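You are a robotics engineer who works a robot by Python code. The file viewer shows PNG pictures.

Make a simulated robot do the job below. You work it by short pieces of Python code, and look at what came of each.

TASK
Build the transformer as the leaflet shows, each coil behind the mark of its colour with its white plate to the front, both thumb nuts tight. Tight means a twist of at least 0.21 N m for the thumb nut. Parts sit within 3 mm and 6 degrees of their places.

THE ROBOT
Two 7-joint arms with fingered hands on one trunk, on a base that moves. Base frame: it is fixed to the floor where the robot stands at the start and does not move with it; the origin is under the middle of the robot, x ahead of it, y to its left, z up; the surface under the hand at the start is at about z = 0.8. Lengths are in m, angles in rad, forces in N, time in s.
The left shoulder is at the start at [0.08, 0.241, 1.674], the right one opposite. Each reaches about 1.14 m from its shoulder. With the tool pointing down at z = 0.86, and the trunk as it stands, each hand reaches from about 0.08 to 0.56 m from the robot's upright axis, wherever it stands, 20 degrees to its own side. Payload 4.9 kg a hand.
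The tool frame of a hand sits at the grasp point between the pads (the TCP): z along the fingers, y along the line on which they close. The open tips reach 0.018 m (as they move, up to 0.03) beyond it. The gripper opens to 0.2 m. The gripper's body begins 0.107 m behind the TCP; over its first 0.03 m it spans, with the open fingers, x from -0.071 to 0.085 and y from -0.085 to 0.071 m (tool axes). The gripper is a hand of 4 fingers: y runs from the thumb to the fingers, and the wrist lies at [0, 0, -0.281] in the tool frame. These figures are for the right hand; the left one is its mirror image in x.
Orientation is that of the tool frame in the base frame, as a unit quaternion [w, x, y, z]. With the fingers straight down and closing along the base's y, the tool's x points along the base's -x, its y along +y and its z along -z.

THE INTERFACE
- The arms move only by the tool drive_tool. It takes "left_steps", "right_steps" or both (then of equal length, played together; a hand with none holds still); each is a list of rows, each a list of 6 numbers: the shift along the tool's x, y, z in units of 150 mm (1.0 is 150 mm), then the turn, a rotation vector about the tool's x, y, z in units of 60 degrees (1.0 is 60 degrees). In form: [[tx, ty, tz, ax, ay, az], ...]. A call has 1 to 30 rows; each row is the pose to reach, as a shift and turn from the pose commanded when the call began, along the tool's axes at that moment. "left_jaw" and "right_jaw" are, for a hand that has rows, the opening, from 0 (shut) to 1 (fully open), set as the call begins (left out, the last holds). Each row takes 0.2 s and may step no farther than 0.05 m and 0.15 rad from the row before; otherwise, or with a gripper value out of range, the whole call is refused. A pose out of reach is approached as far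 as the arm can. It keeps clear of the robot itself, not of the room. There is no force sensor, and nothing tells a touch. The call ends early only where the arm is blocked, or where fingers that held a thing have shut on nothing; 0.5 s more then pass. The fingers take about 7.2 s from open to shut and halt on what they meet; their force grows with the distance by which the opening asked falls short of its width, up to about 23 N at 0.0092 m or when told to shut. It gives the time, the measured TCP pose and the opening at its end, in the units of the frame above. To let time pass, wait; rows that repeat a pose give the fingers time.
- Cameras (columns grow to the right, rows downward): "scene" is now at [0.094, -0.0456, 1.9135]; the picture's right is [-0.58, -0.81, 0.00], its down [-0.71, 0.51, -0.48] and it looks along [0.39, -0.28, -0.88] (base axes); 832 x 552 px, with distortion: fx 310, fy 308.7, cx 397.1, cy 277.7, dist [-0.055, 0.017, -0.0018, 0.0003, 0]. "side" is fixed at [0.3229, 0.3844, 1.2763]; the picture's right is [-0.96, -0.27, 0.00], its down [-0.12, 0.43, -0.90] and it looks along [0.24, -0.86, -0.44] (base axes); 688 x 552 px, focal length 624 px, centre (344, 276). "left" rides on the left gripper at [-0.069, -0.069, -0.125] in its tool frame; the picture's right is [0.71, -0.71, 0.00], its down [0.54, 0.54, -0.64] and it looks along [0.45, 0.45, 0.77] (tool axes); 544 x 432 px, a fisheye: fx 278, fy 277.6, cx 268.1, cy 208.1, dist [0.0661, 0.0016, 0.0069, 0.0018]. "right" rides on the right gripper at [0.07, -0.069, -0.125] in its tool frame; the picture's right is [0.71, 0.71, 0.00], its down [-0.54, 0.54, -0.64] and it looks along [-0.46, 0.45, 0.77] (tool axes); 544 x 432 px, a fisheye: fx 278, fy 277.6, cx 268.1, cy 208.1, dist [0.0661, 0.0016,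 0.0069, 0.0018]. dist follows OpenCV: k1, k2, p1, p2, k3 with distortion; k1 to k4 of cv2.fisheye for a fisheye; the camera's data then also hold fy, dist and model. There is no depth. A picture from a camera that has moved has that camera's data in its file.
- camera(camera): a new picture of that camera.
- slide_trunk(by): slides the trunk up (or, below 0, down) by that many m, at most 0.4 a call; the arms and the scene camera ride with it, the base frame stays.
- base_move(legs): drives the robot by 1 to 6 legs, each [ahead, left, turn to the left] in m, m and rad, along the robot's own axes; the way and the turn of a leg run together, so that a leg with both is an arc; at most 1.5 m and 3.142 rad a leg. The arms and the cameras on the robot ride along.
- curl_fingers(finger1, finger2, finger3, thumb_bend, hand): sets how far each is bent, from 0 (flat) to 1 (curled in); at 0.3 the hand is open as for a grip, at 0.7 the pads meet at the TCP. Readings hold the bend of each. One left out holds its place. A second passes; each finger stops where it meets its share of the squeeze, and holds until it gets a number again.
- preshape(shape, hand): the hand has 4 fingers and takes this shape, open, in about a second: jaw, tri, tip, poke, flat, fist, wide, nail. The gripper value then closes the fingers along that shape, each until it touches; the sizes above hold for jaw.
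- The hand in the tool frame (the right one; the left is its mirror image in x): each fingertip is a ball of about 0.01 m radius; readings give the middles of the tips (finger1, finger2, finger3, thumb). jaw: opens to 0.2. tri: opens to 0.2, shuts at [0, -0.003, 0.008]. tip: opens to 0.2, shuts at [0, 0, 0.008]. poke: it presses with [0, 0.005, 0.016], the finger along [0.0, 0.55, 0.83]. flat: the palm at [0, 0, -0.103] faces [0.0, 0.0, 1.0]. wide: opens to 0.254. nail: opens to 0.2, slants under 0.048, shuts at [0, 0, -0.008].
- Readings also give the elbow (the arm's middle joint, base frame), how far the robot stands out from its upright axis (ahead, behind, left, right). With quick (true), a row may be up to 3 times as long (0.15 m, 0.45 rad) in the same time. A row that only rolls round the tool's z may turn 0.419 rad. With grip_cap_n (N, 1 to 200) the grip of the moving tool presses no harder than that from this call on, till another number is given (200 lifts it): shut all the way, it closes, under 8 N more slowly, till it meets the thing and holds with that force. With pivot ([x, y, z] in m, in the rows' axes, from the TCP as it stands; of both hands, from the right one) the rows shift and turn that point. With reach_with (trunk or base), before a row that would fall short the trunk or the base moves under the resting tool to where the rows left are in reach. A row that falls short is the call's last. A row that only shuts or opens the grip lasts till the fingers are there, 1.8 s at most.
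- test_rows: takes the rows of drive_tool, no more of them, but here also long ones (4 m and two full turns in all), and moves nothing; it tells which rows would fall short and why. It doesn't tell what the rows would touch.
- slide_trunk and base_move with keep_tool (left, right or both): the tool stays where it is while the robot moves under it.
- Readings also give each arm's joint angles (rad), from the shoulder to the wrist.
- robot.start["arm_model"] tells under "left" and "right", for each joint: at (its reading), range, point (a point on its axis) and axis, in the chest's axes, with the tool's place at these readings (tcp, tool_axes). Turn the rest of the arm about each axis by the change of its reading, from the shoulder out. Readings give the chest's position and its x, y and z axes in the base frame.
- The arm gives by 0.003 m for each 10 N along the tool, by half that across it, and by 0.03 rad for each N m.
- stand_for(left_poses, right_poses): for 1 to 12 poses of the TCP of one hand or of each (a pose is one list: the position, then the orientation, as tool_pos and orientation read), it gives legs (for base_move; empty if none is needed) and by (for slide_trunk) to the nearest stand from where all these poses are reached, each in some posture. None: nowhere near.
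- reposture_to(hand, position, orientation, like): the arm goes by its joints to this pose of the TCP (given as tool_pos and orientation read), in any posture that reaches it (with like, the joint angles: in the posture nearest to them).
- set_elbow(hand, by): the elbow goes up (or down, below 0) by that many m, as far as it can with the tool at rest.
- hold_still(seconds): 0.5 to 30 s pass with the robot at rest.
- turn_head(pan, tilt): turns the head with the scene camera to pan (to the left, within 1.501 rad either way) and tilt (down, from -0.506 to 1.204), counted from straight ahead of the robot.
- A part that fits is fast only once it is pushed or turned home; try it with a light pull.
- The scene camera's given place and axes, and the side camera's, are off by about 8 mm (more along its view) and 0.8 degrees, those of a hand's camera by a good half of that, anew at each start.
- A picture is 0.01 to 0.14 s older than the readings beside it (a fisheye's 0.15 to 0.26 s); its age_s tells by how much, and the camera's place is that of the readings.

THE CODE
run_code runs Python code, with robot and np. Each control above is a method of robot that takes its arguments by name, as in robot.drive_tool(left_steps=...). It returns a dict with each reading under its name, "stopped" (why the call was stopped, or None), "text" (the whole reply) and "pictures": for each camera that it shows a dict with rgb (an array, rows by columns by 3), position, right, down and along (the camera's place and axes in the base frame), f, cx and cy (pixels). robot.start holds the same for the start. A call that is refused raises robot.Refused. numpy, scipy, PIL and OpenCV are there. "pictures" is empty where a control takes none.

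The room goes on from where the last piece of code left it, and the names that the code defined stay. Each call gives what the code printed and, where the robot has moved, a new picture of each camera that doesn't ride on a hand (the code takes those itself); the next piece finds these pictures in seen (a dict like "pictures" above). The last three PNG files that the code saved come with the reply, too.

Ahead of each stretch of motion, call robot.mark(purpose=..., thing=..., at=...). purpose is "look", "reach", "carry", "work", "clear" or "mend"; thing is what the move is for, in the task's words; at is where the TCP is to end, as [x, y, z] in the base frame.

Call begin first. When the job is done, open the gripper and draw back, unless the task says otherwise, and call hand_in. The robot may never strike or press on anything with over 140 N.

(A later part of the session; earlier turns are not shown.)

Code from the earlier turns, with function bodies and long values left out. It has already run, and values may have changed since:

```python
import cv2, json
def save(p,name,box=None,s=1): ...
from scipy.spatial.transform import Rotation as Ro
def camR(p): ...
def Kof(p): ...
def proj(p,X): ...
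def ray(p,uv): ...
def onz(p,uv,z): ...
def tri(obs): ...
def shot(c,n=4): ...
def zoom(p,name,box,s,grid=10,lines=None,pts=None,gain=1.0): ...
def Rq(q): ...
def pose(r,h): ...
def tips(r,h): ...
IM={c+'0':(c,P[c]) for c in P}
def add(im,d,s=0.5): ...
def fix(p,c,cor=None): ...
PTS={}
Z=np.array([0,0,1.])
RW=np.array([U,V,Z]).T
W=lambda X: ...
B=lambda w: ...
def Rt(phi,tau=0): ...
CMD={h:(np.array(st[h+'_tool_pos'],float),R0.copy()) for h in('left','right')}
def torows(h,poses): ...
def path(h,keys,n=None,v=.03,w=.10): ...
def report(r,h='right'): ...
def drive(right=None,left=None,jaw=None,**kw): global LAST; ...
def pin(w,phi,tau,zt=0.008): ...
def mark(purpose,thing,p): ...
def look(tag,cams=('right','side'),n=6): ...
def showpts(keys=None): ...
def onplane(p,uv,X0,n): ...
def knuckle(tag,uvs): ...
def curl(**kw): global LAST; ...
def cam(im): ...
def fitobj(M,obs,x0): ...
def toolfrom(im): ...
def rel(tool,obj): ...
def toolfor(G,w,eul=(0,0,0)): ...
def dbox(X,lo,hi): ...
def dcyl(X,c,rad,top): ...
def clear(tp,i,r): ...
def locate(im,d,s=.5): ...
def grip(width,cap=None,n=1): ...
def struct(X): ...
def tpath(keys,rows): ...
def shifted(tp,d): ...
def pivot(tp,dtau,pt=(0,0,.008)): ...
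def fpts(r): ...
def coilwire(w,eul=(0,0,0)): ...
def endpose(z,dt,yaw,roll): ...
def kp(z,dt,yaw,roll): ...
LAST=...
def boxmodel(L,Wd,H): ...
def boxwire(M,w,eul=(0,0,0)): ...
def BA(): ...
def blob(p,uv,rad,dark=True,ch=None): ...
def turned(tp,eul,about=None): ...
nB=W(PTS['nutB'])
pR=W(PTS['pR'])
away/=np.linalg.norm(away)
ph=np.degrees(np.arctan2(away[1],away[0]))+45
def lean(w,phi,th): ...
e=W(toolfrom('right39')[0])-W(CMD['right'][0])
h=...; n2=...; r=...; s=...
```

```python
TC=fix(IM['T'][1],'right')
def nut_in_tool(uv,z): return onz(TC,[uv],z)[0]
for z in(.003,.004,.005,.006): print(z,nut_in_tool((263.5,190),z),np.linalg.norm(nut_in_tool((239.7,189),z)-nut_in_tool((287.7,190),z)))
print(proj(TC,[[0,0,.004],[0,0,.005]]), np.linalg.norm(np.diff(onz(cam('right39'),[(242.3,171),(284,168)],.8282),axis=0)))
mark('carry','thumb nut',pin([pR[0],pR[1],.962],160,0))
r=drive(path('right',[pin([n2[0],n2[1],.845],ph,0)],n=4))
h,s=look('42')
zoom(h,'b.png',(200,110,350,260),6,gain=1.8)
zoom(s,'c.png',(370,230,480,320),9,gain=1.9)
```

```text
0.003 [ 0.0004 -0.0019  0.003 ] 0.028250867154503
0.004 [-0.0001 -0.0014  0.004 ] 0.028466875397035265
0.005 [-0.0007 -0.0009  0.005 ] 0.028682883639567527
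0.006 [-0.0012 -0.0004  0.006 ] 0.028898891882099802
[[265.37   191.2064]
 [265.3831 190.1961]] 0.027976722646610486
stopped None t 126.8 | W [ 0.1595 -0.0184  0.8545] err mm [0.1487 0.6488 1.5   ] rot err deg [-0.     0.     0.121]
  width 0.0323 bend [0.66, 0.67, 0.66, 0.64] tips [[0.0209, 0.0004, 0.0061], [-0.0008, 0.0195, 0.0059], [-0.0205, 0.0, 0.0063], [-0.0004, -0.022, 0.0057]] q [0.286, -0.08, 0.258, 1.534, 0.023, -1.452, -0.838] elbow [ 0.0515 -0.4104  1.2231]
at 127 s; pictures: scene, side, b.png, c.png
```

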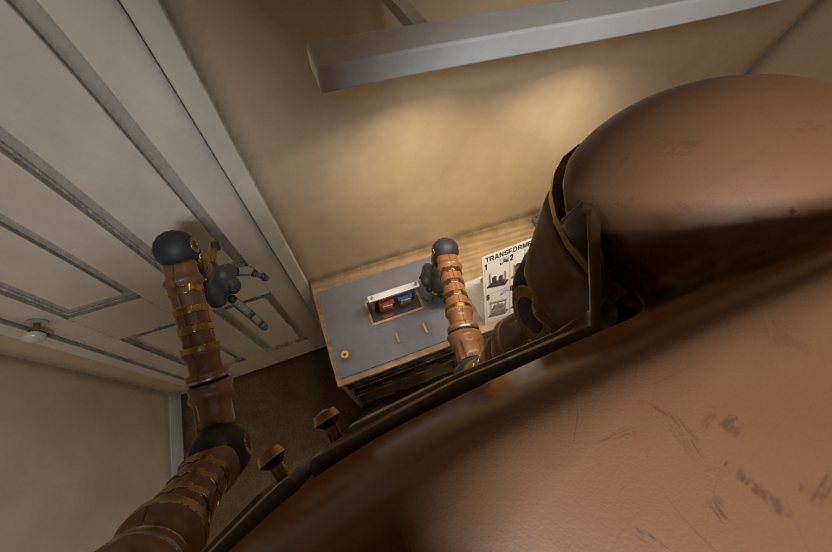

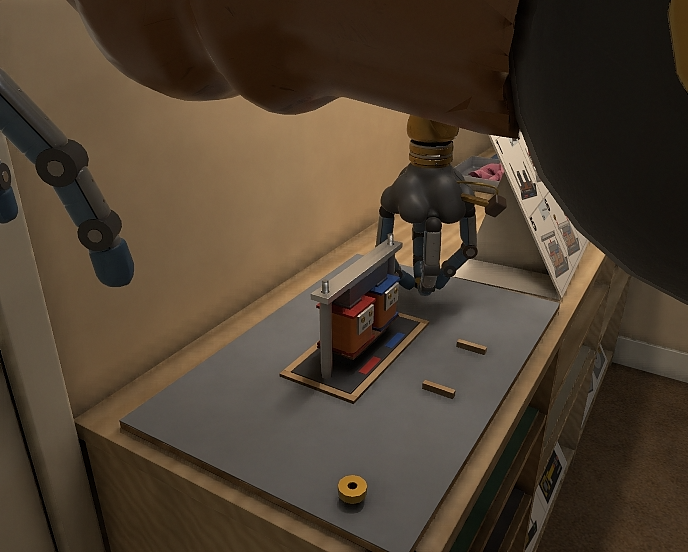

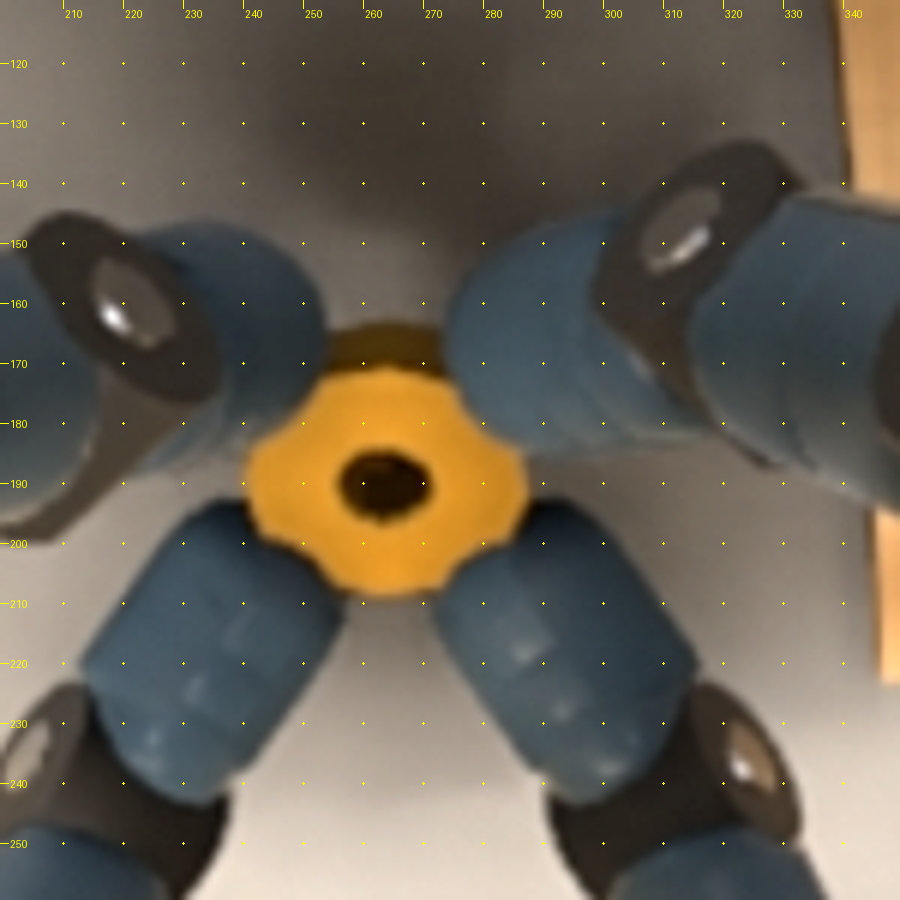

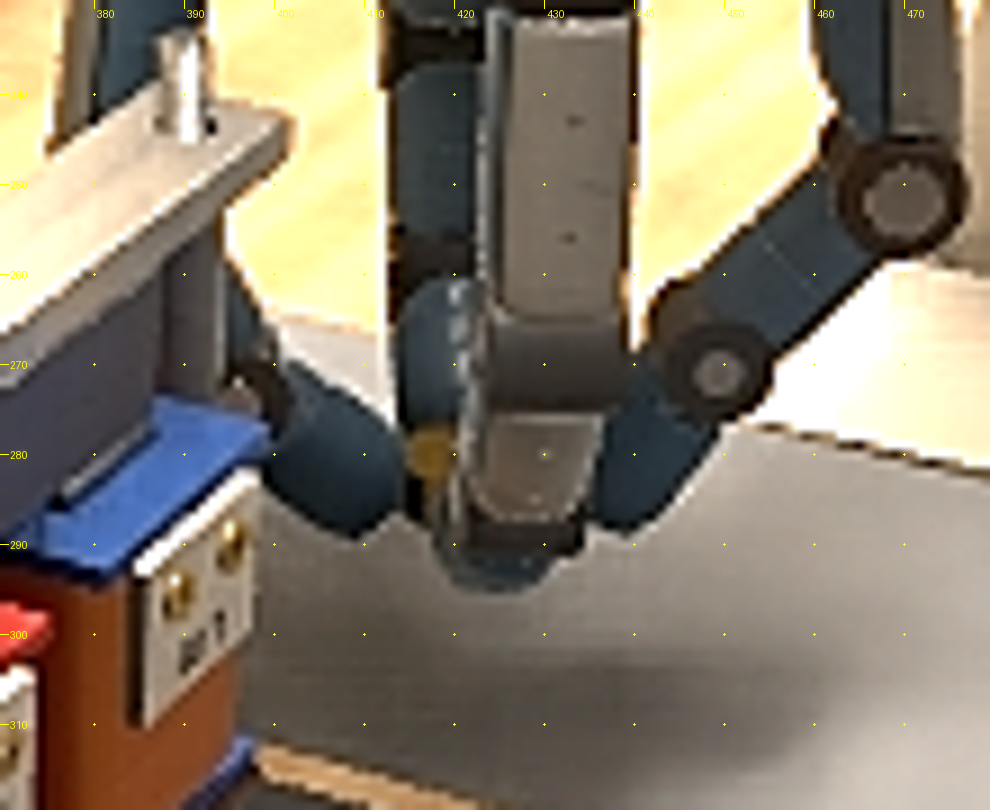

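```python
NT=np.array([-.0003,-.0012,.021])
def nutpose(w,phi,NT_=None):
    R=Rt(phi); return B(w)-R@(NT if NT_ is None else NT_),R
pp=tpath([pin([n2[0],n2[1],.905],ph+6,0),pin([.15,-.017,.965],ph+36,0),nutpose([.095,-.004,.972],ph+90),nutpose([pR[0],pR[1],.963],149),nutpose([pR[0],pR[1],.9535],155)],[5,10,17,22,25])
print(max(Ro.from_matrix(a[1].T@b[1]).magnitude() for a,b in zip(pp,pp[1:])))
r=drive(pp)
h,s=look('43')
zoom(h,'a.png',(0,0,544,432),2.5,grid=50,pts=[PTS[k] for k in('pL','pR','oBR','oFR','iFR','iBR','mBR','oFL','oBL','nutA','mFL','mBL')],gain=1.2)
zoom(h,'b.png',(190,40,370,320),4.5,gain=1.5)
zoom(s,'c.png',(355,195,430,265),14,gain=1.9)
```

```text
0.1452445102086194
stopped None t 132.4 | W [ 0.0815 -0.0025  0.9753] err mm [0.7968 0.1434 0.8   ] rot err deg [-0.0874 -0.0741 -0.0979]
  width 0.0326 bend [0.66, 0.67, 0.67, 0.64] tips [[0.0219, 0.0001, 0.0057], [-0.0009, 0.0214, 0.0055], [-0.0189, 0.0003, 0.0045], [-0.0004, -0.022, 0.0057]] q [0.075, -0.099, 0.272, 1.847, 0.026, -1.749, -2.773] elbow [ 0.0521 -0.4165  1.2251]
at 132 s; pictures: scene, side, a.png, b.png, c.png
```

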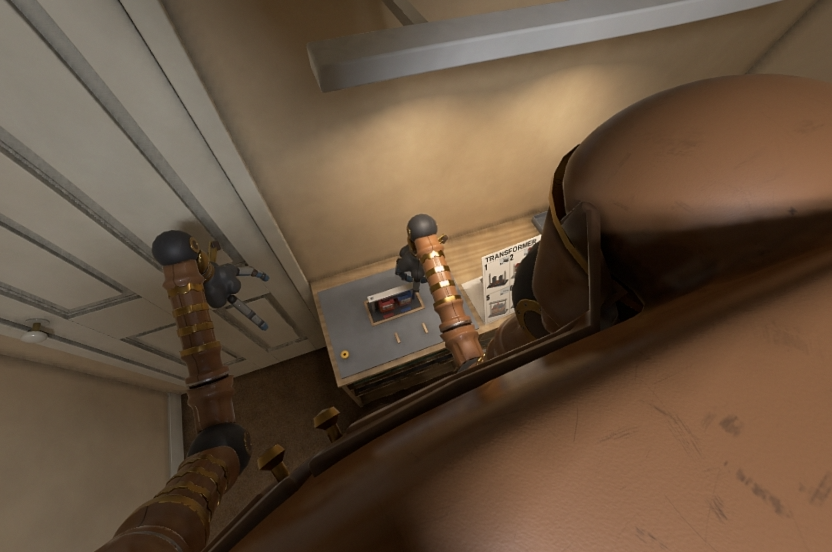

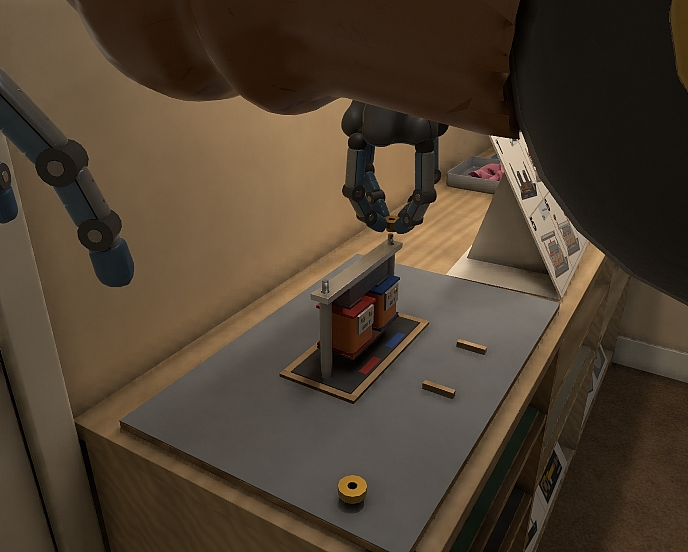

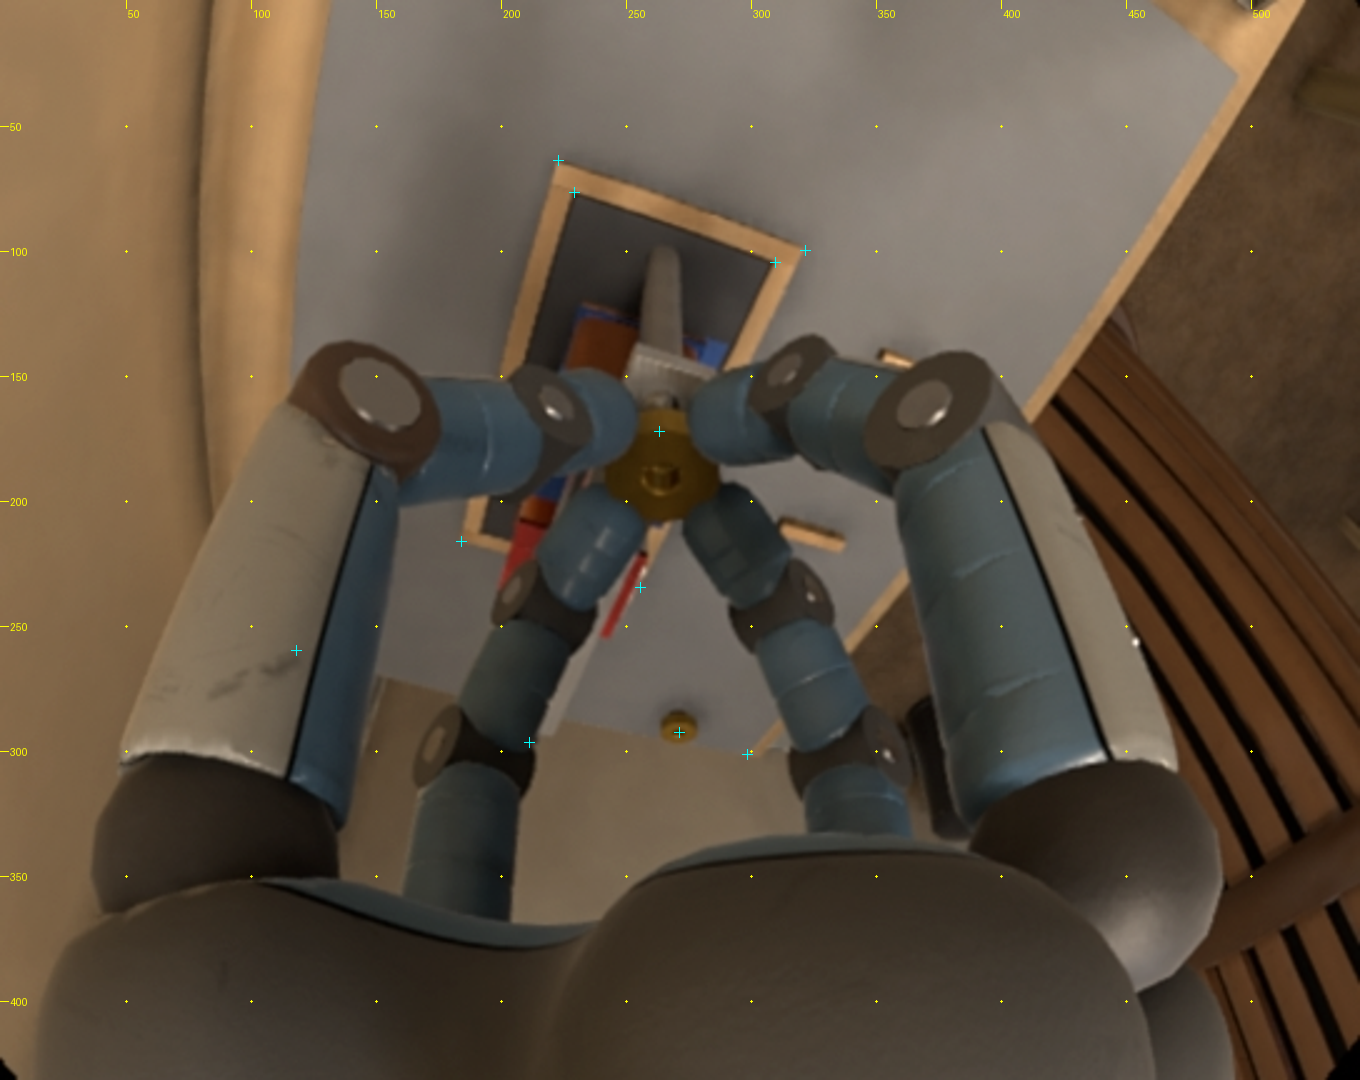

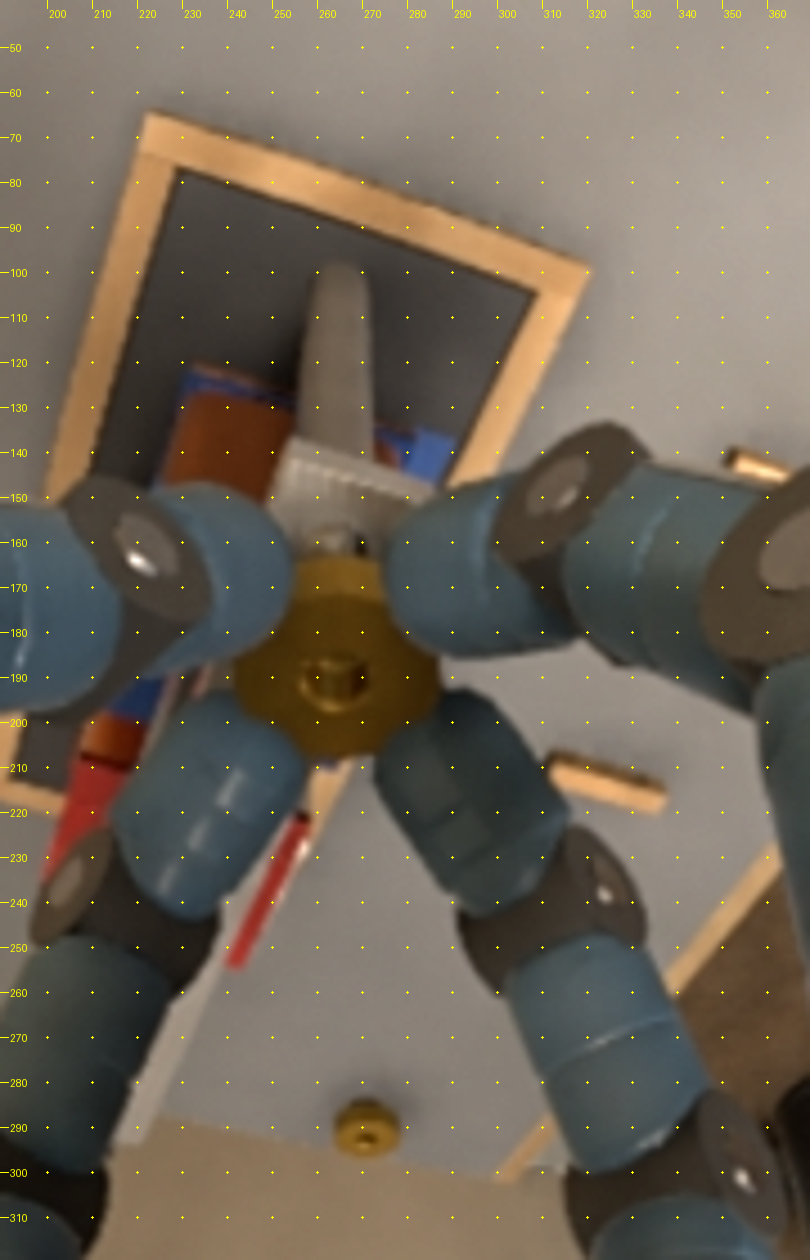

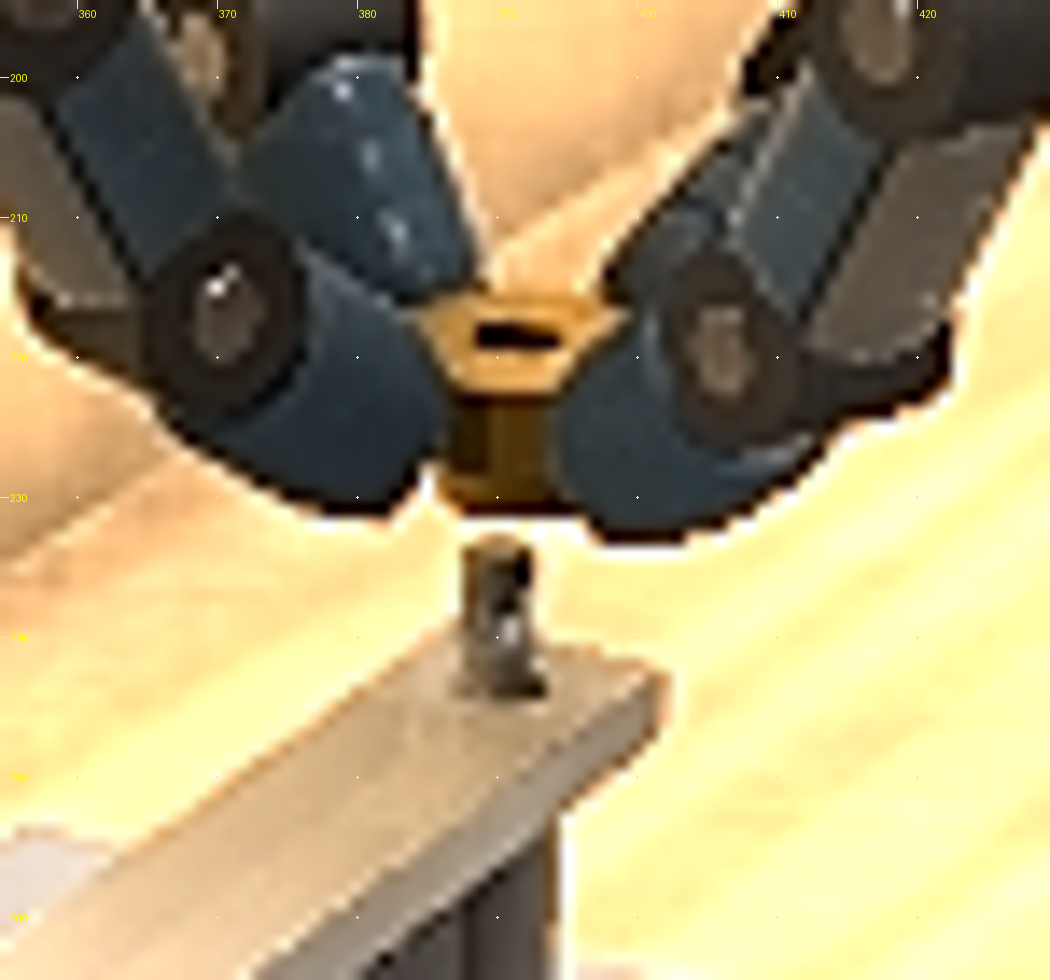

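```python
locate('right43',dict(oBR=(222,64.3),iBR=(228.5,76.5),oFR=(321.3,99.3),iFR=(308.7,104.3),nutA=(271,292.4),mFL=(298.7,301.3)))
h=cam('right43'); s=cam('side43')
X,res=tri([(h,np.array((263.8,190.5))),(s,np.array((391.4,218.5)))]); print(W(X),res,pR)
print('stud in side',proj(s,[PTS['pR'],PTS['pR']+Z*.021,PTS['pR']-Z*.0145]),'in hand',proj(h,[PTS['pR']-Z*.0145,PTS['pR']-Z*.04,PTS['pR']-Z*.1]))
tf=toolfrom('right43'); print(W(tf[0])-W(CMD['right'][0]),tf[1].T@(X-tf[0]),np.degrees(RW.T@Ro.from_matrix(tf[1]@CMD['right'][1].T).as_rotvec()))
zoom(h,'b.png',(230,90,300,215),9,gain=1.9,lines=[[PTS['pR']+Z*.021,PTS['pR']-Z*.13]],pts=[PTS['pR']-Z*.0145,PTS['pR']+Z*.021])
```

```text
jit [ 0.4951  0.0774  0.0199 -0.0844  0.2192  1.1898] res [ 0.1 -0.6  0.3  0.1 -0.2  0.4  0.3  0.2 -0.1  0.2 -0.2 -0.2]
[ 0.0825 -0.0016  0.9716] [array([-0.6,  0.1]), array([0.2, 0. ])] [ 0.0809 -0.0014  0.9496]
stud in side [[390.383  234.065 ]
 [390.9316 219.5215]
 [390.0112 243.9215]] in hand [[262.8831 160.6564]
 [263.3743 143.7552]
 [264.2406 114.9865]]
[ 0.001  -0.0006 -0.    ] [ 0.     -0.0018  0.0029] [-0.0409 -0.0024 -0.027 ]
at 132 s; pictures: b.png
```

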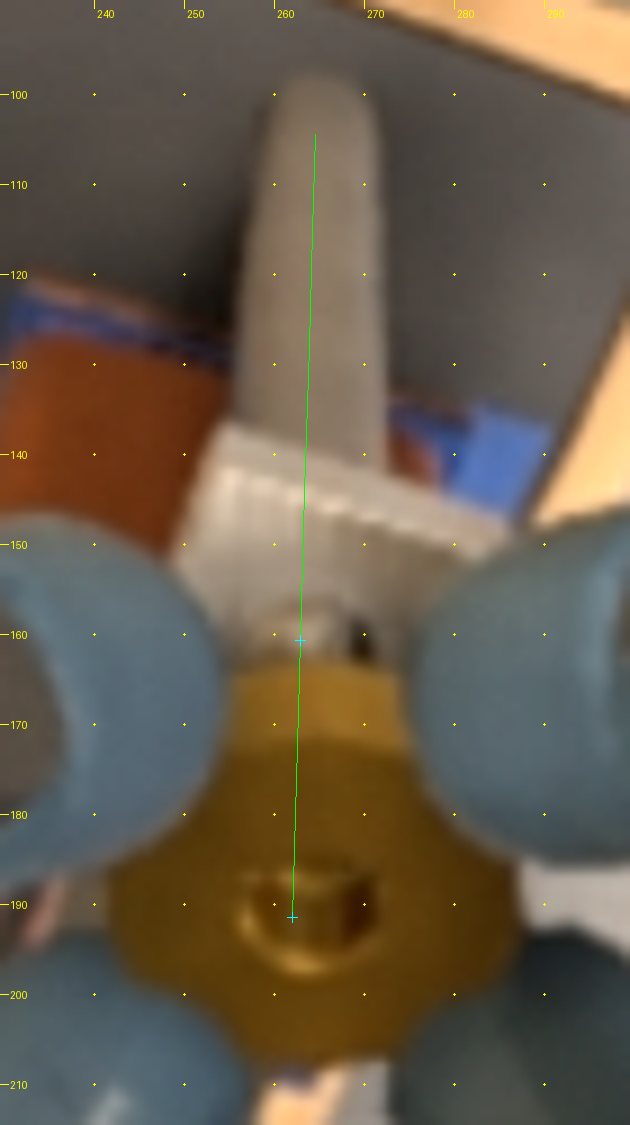

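```python
base=shifted(CMD['right'],[-.0014,.0001,0])
r=drive(tpath([shifted(base,[0,0,-.002]),shifted(base,[0,0,-.0078])],[3,7]))
h,s=look('44')
zoom(h,'b.png',(190,40,370,320),4.5,gain=1.5)
zoom(s,'c.png',(355,195,430,265),14,gain=1.9,lines=[[PTS['pR']+Z*.021,PTS['pR']-Z*.05]])
```

```text
stopped None t 134.3 | W [ 0.0799 -0.0023  0.9673] err mm [0.5907 0.2175 0.6   ] rot err deg [-0.0874 -0.0741 -0.0979]
  width 0.0326 bend [0.66, 0.67, 0.66, 0.64] tips [[0.021, -0.0003, 0.0061], [-0.0009, 0.0214, 0.0055], [-0.0216, 0.0013, 0.0071], [-0.0004, -0.022, 0.0057]] q [0.073, -0.101, 0.271, 1.827, 0.028, -1.73, -2.77] elbow [ 0.0525 -0.4166  1.2261]
at 134 s; pictures: scene, side, b.png, c.png
```

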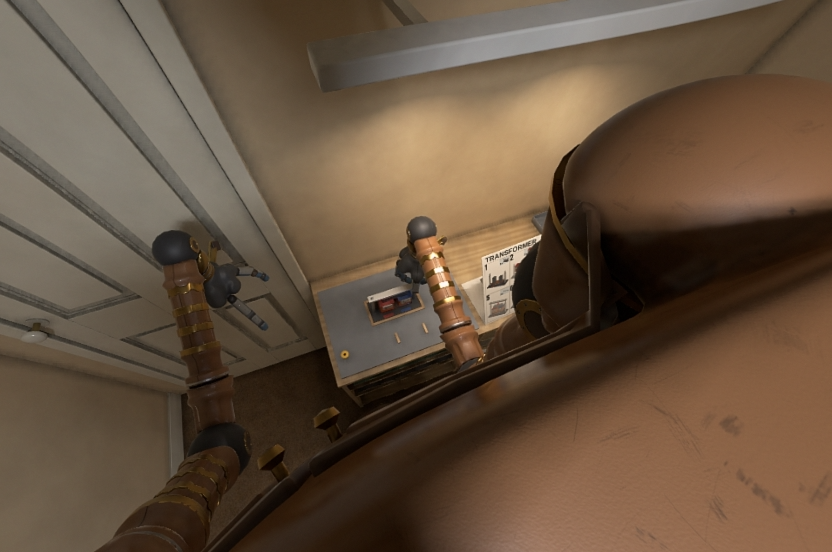

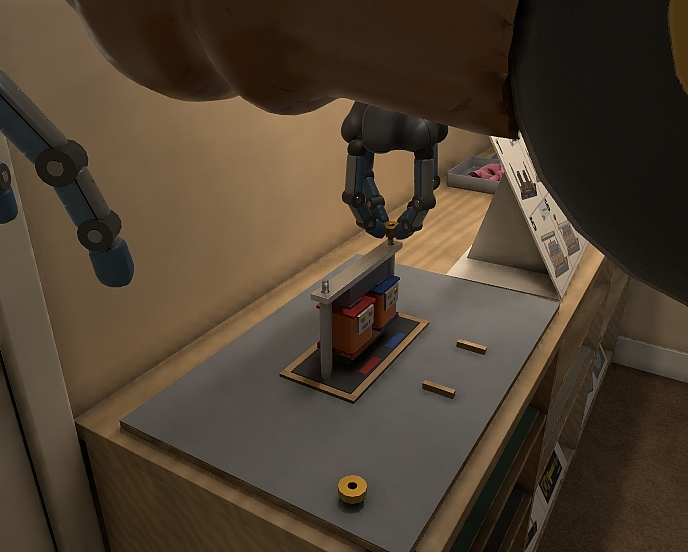

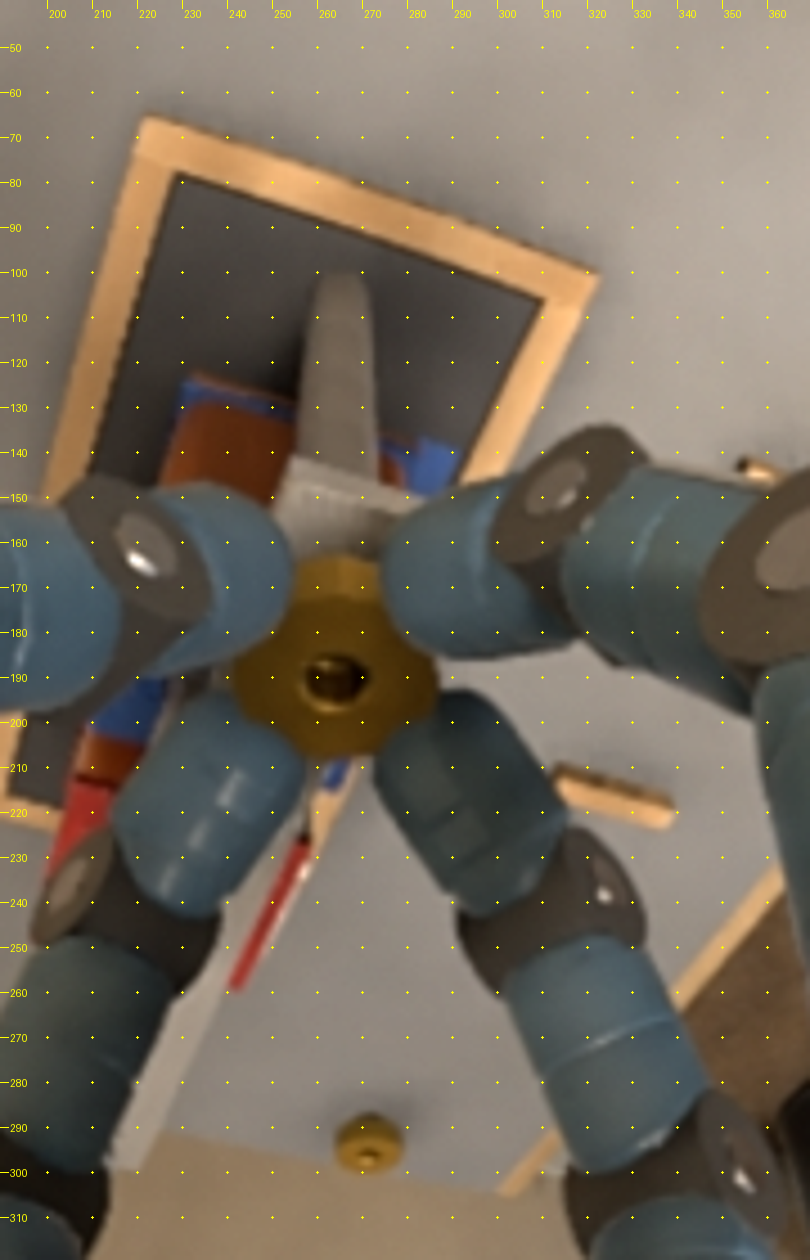

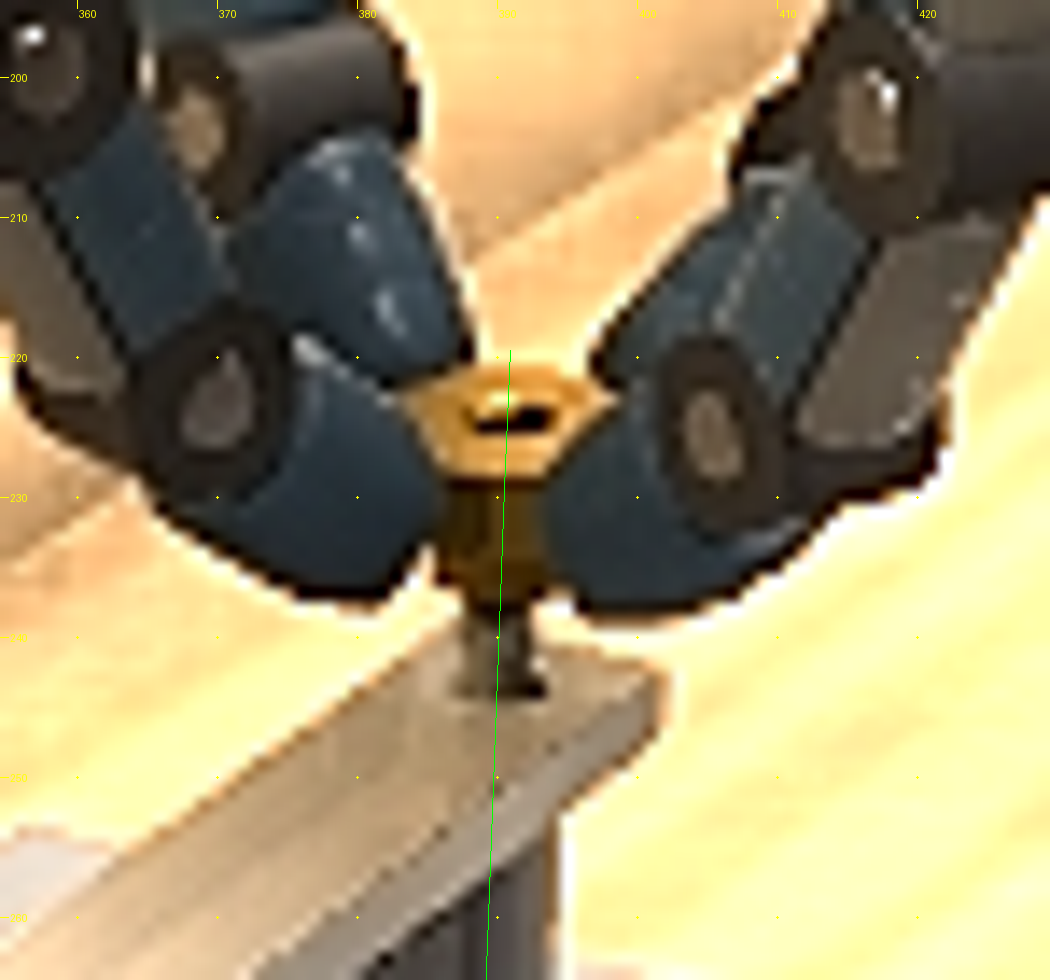

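```python
def track(a,b,box,m=14):
    x0,y0,x1,y1=box; S=8
    g=lambda im:cv2.resize(im.astype(np.float32),None,fx=S,fy=S,interpolation=cv2.INTER_CUBIC)
    T_=g(IM[a][1]['rgb'][y0:y1,x0:x1]); I_=g(IM[b][1]['rgb'][y0-m:y1+m,x0-m:x1+m])
    R_=cv2.matchTemplate(I_,T_,cv2.TM_CCOEFF_NORMED); _,v,_,l=cv2.minMaxLoc(R_); return l[0]/S-m,l[1]/S-m,round(v,2)
print(track('side43','side44',(364,208,414,229)))
r=drive(tpath([shifted(base,[0,0,-.0118])],[4]))
h,s=look('45')
print(track('side44','side45',(364,214,414,235)))
zoom(h,'b.png',(210,110,330,240),7,gain=1.7)
zoom(s,'c.png',(355,195,430,265),14,gain=1.9,lines=[[PTS['pR']+Z*.021,PTS['pR']-Z*.05]])
```

```text
(-0.75, 6.0, 0.95)
stopped None t 135.4 | W [ 0.08   -0.0008  0.9624] err mm [ 0.6954  1.7004 -0.3   ] rot err deg [ 0.0741 -0.0874 -0.0979]
  width 0.0326 bend [0.66, 0.67, 0.66, 0.64] tips [[0.021, -0.0003, 0.0061], [-0.0009, 0.0214, 0.0055], [-0.0216, 0.0013, 0.0071], [-0.0004, -0.022, 0.0057]] q [0.073, -0.101, 0.271, 1.819, 0.026, -1.719, -2.77] elbow [ 0.0525 -0.4166  1.2261]
(-0.25, 3.0, 0.96)
at 135 s; pictures: scene, side, b.png, c.png
```

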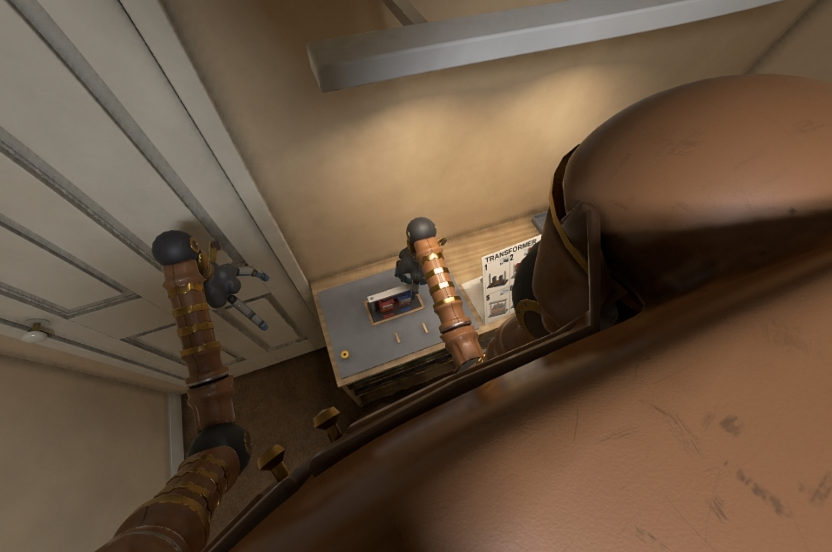

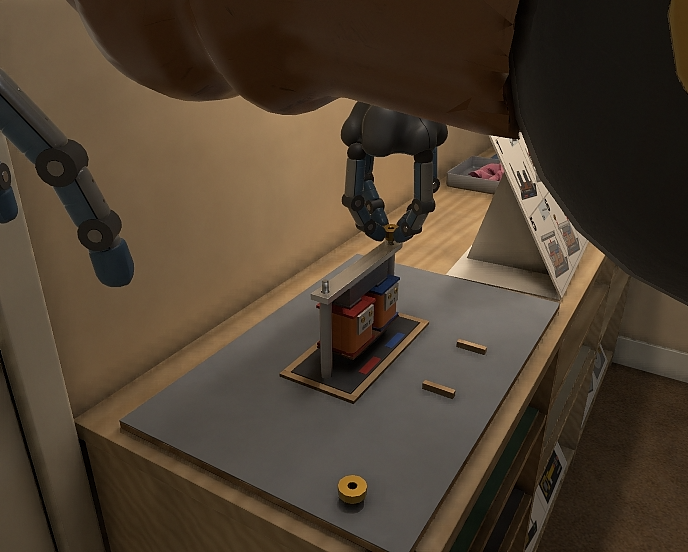

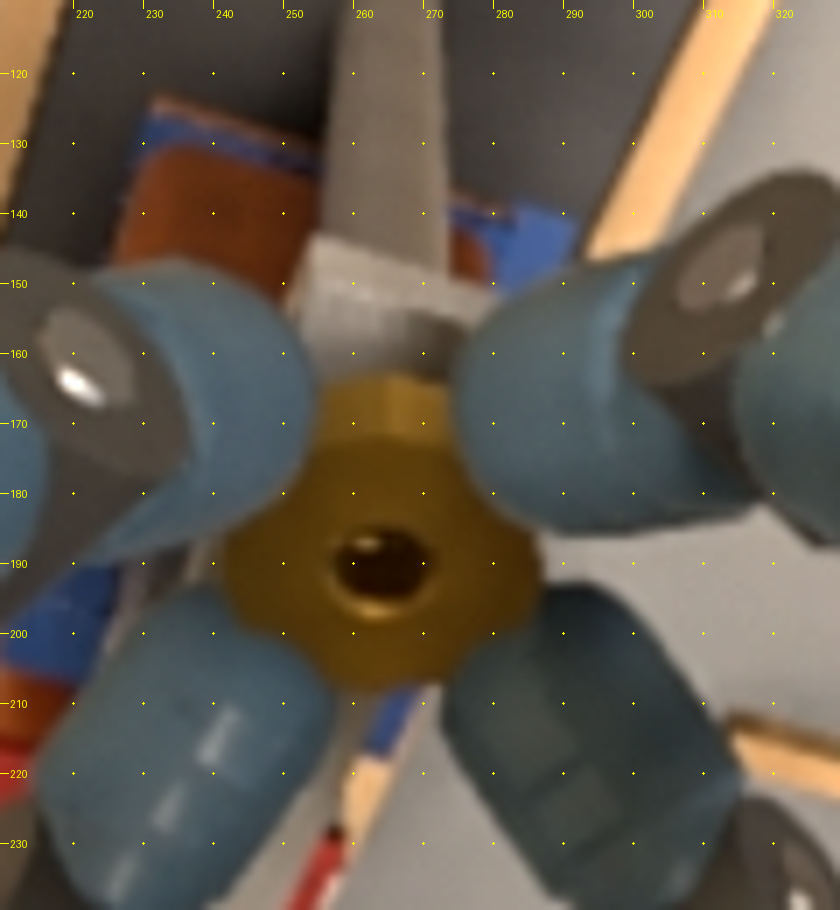

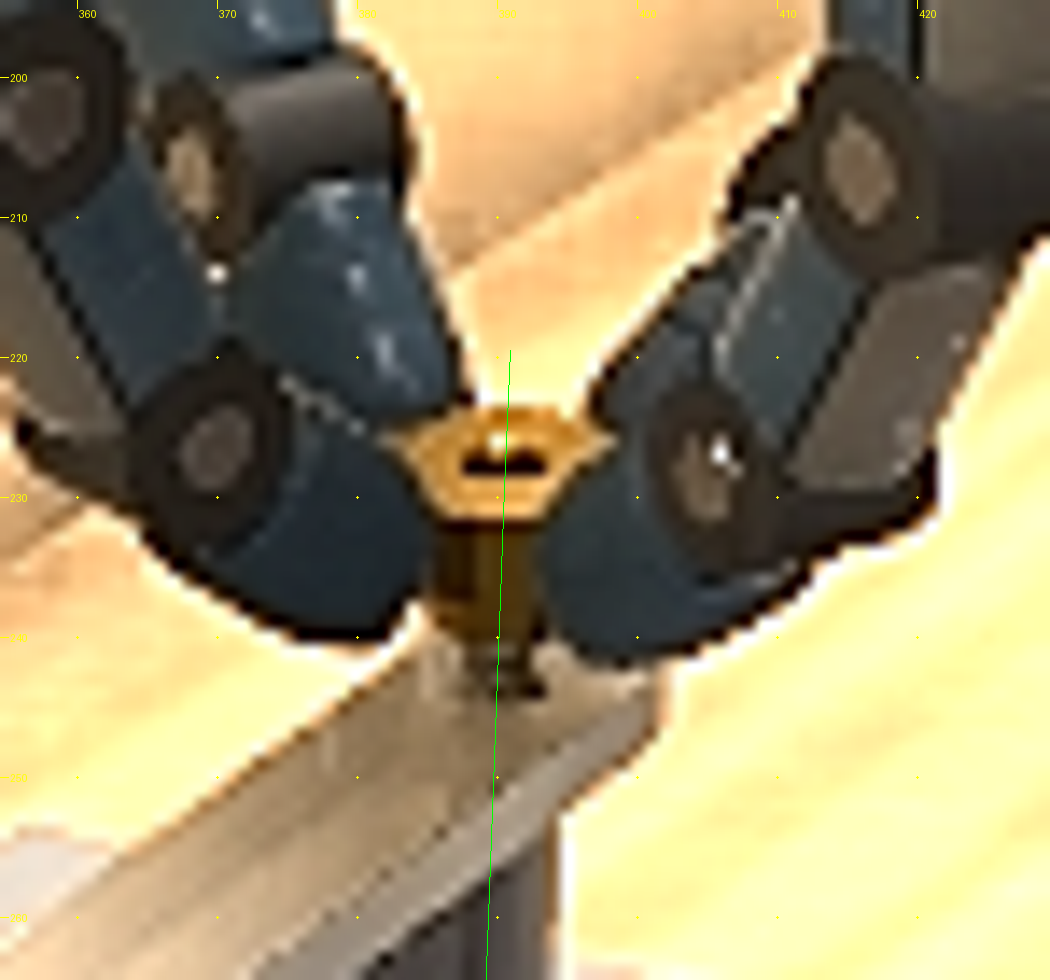

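```python
r=drive(tpath([shifted(base,[0,0,-.0172])],[4]))
h,s=look('46')
print(track('side45','side46',(364,217,414,238)))
zoom(h,'b.png',(210,110,330,240),7,gain=1.7)
zoom(s,'c.png',(355,195,430,265),14,gain=1.9,pts=[PTS['pR']+Z*.0022])
```

```text
stopped None t 136.7 | W [ 0.0797 -0.0026  0.9603] err mm [ 0.3556 -0.0559  3.    ] rot err deg [-0.     -0.     -0.0979]
  width 0.0326 bend [0.66, 0.67, 0.67, 0.64] tips [[0.021, -0.0003, 0.0061], [0.0006, 0.021, 0.0058], [-0.0209, 0.0004, 0.0052], [-0.0004, -0.022, 0.0057]] q [0.073, -0.101, 0.271, 1.812, 0.026, -1.71, -2.77] elbow [ 0.0525 -0.4166  1.2261]
(-0.125, 1.5, 0.95)
at 137 s; pictures: scene, side, b.png, c.png
```

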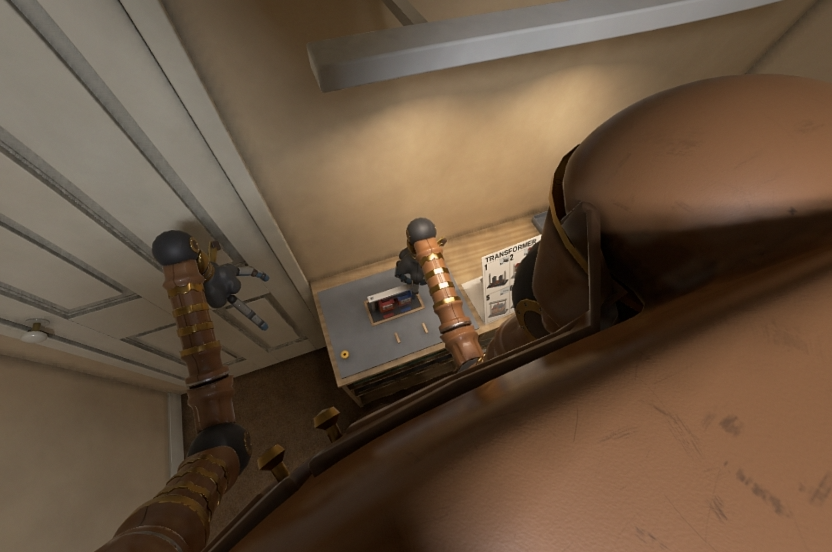

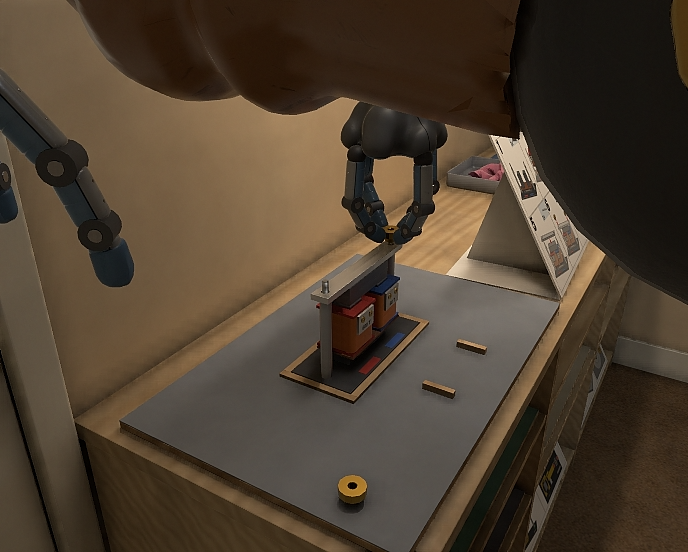

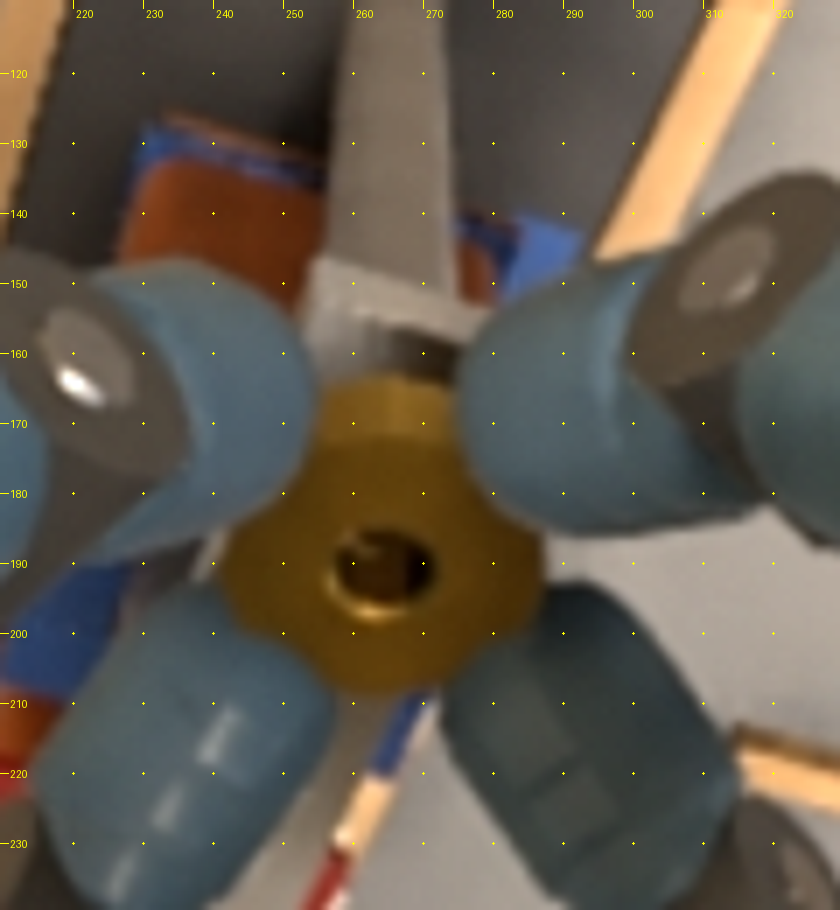

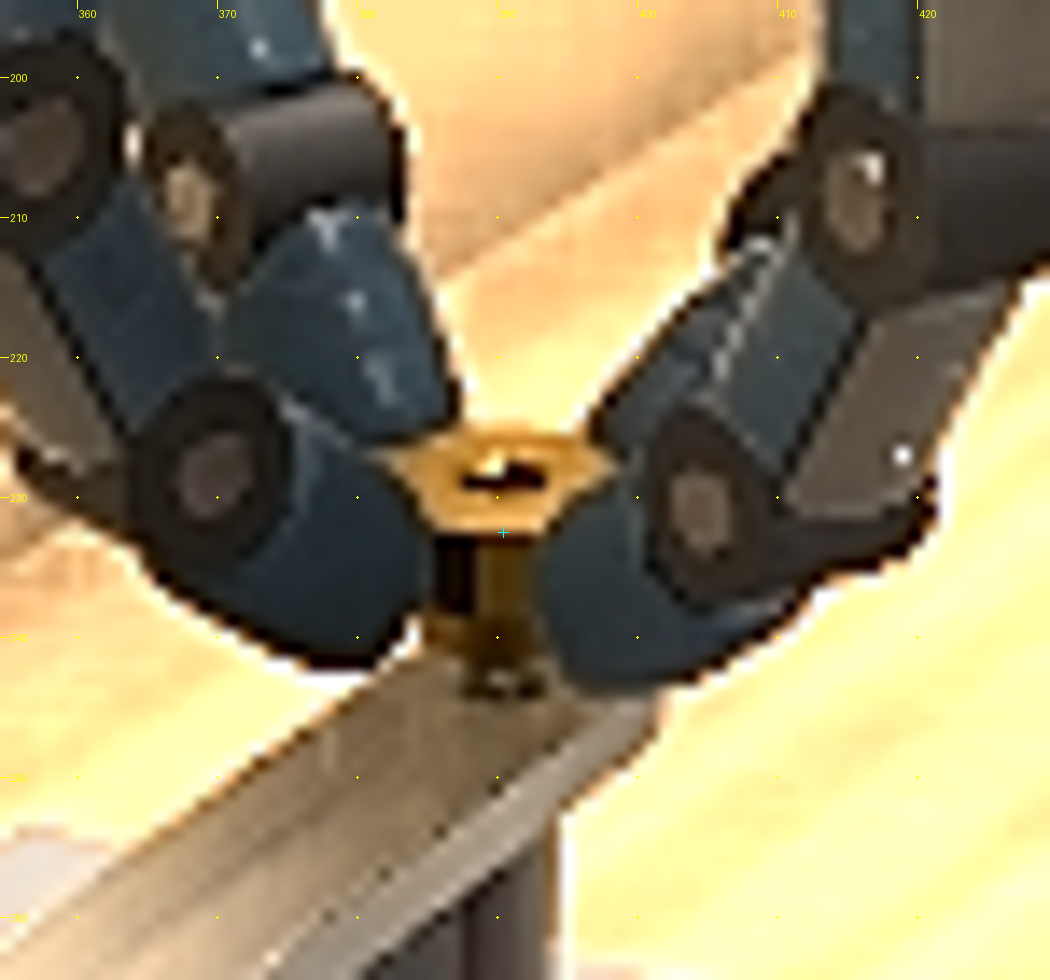

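```python
import inspect
h,s=look('47')
print(LAST['text'])
zoom(h,'a.png',(130,60,400,330),3.5,grid=20)
zoom(s,'b.png',(330,160,470,300),7,grid=10)
zoom(s,'c.png',(0,0,688,552),1.5,grid=50)
```

```text
clock: 136.7
left_tool_pos: [0.6452, 0.1305, 1.1197]
left_orientation: [0.002, -0.166, 0.986, 0.0]
left_width: 0.2001
left_shape: jaw
left_bend: [0.3, 0.3, 0.3, 0.3]
left_fingertips: [[-0.1103, -0.0005, 0.0083], [-0.0004, 0.1099, 0.0083], [0.1097, -0.0003, 0.0078], [0.0008, -0.1097, 0.0081]]
left_joint angles: [0.119, 0.34, -0.396, 1.695, 0.14, -2.0, 2.222]
left_elbow: [0.2628, 0.2451, 1.2646]
right_tool_pos: [0.467, -0.3906, 0.9603]
right_orientation: [0.0, -0.417, 0.909, 0.0]
right_width: 0.0326
right_shape: jaw
right_bend: [0.66, 0.67, 0.67, 0.64]
right_fingertips: [[0.021, -0.0003, 0.0061], [0.0006, 0.021, 0.0058], [-0.0209, 0.0004, 0.0052], [-0.0004, -0.022, 0.0057]]
right_joint angles: [0.073, -0.101, 0.271, 1.812, 0.026, -1.71, -2.77]
right_elbow: [0.0755, -0.253, 1.2261]
right joints allow a turn about the tool's z of: [5.76, -0.175]
trunk travel left (down, up): [-0.691, 0.149]
robot x, y, heading: [-0.0019, -0.0001, 0.001]
stands out: [0.762, 0.3, 0.327, 0.519]
chest position: [0.005, -0.0005, 1.6737]
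chest axes: [[1.0, 0.0, -0.0029], [0.0, 1.0, 0.0005], [0.0029, -0.0005, 1.0]]
head pan, tilt: [-0.621, 1.063]
at 137 s; pictures: a.png, b.png, c.png
```

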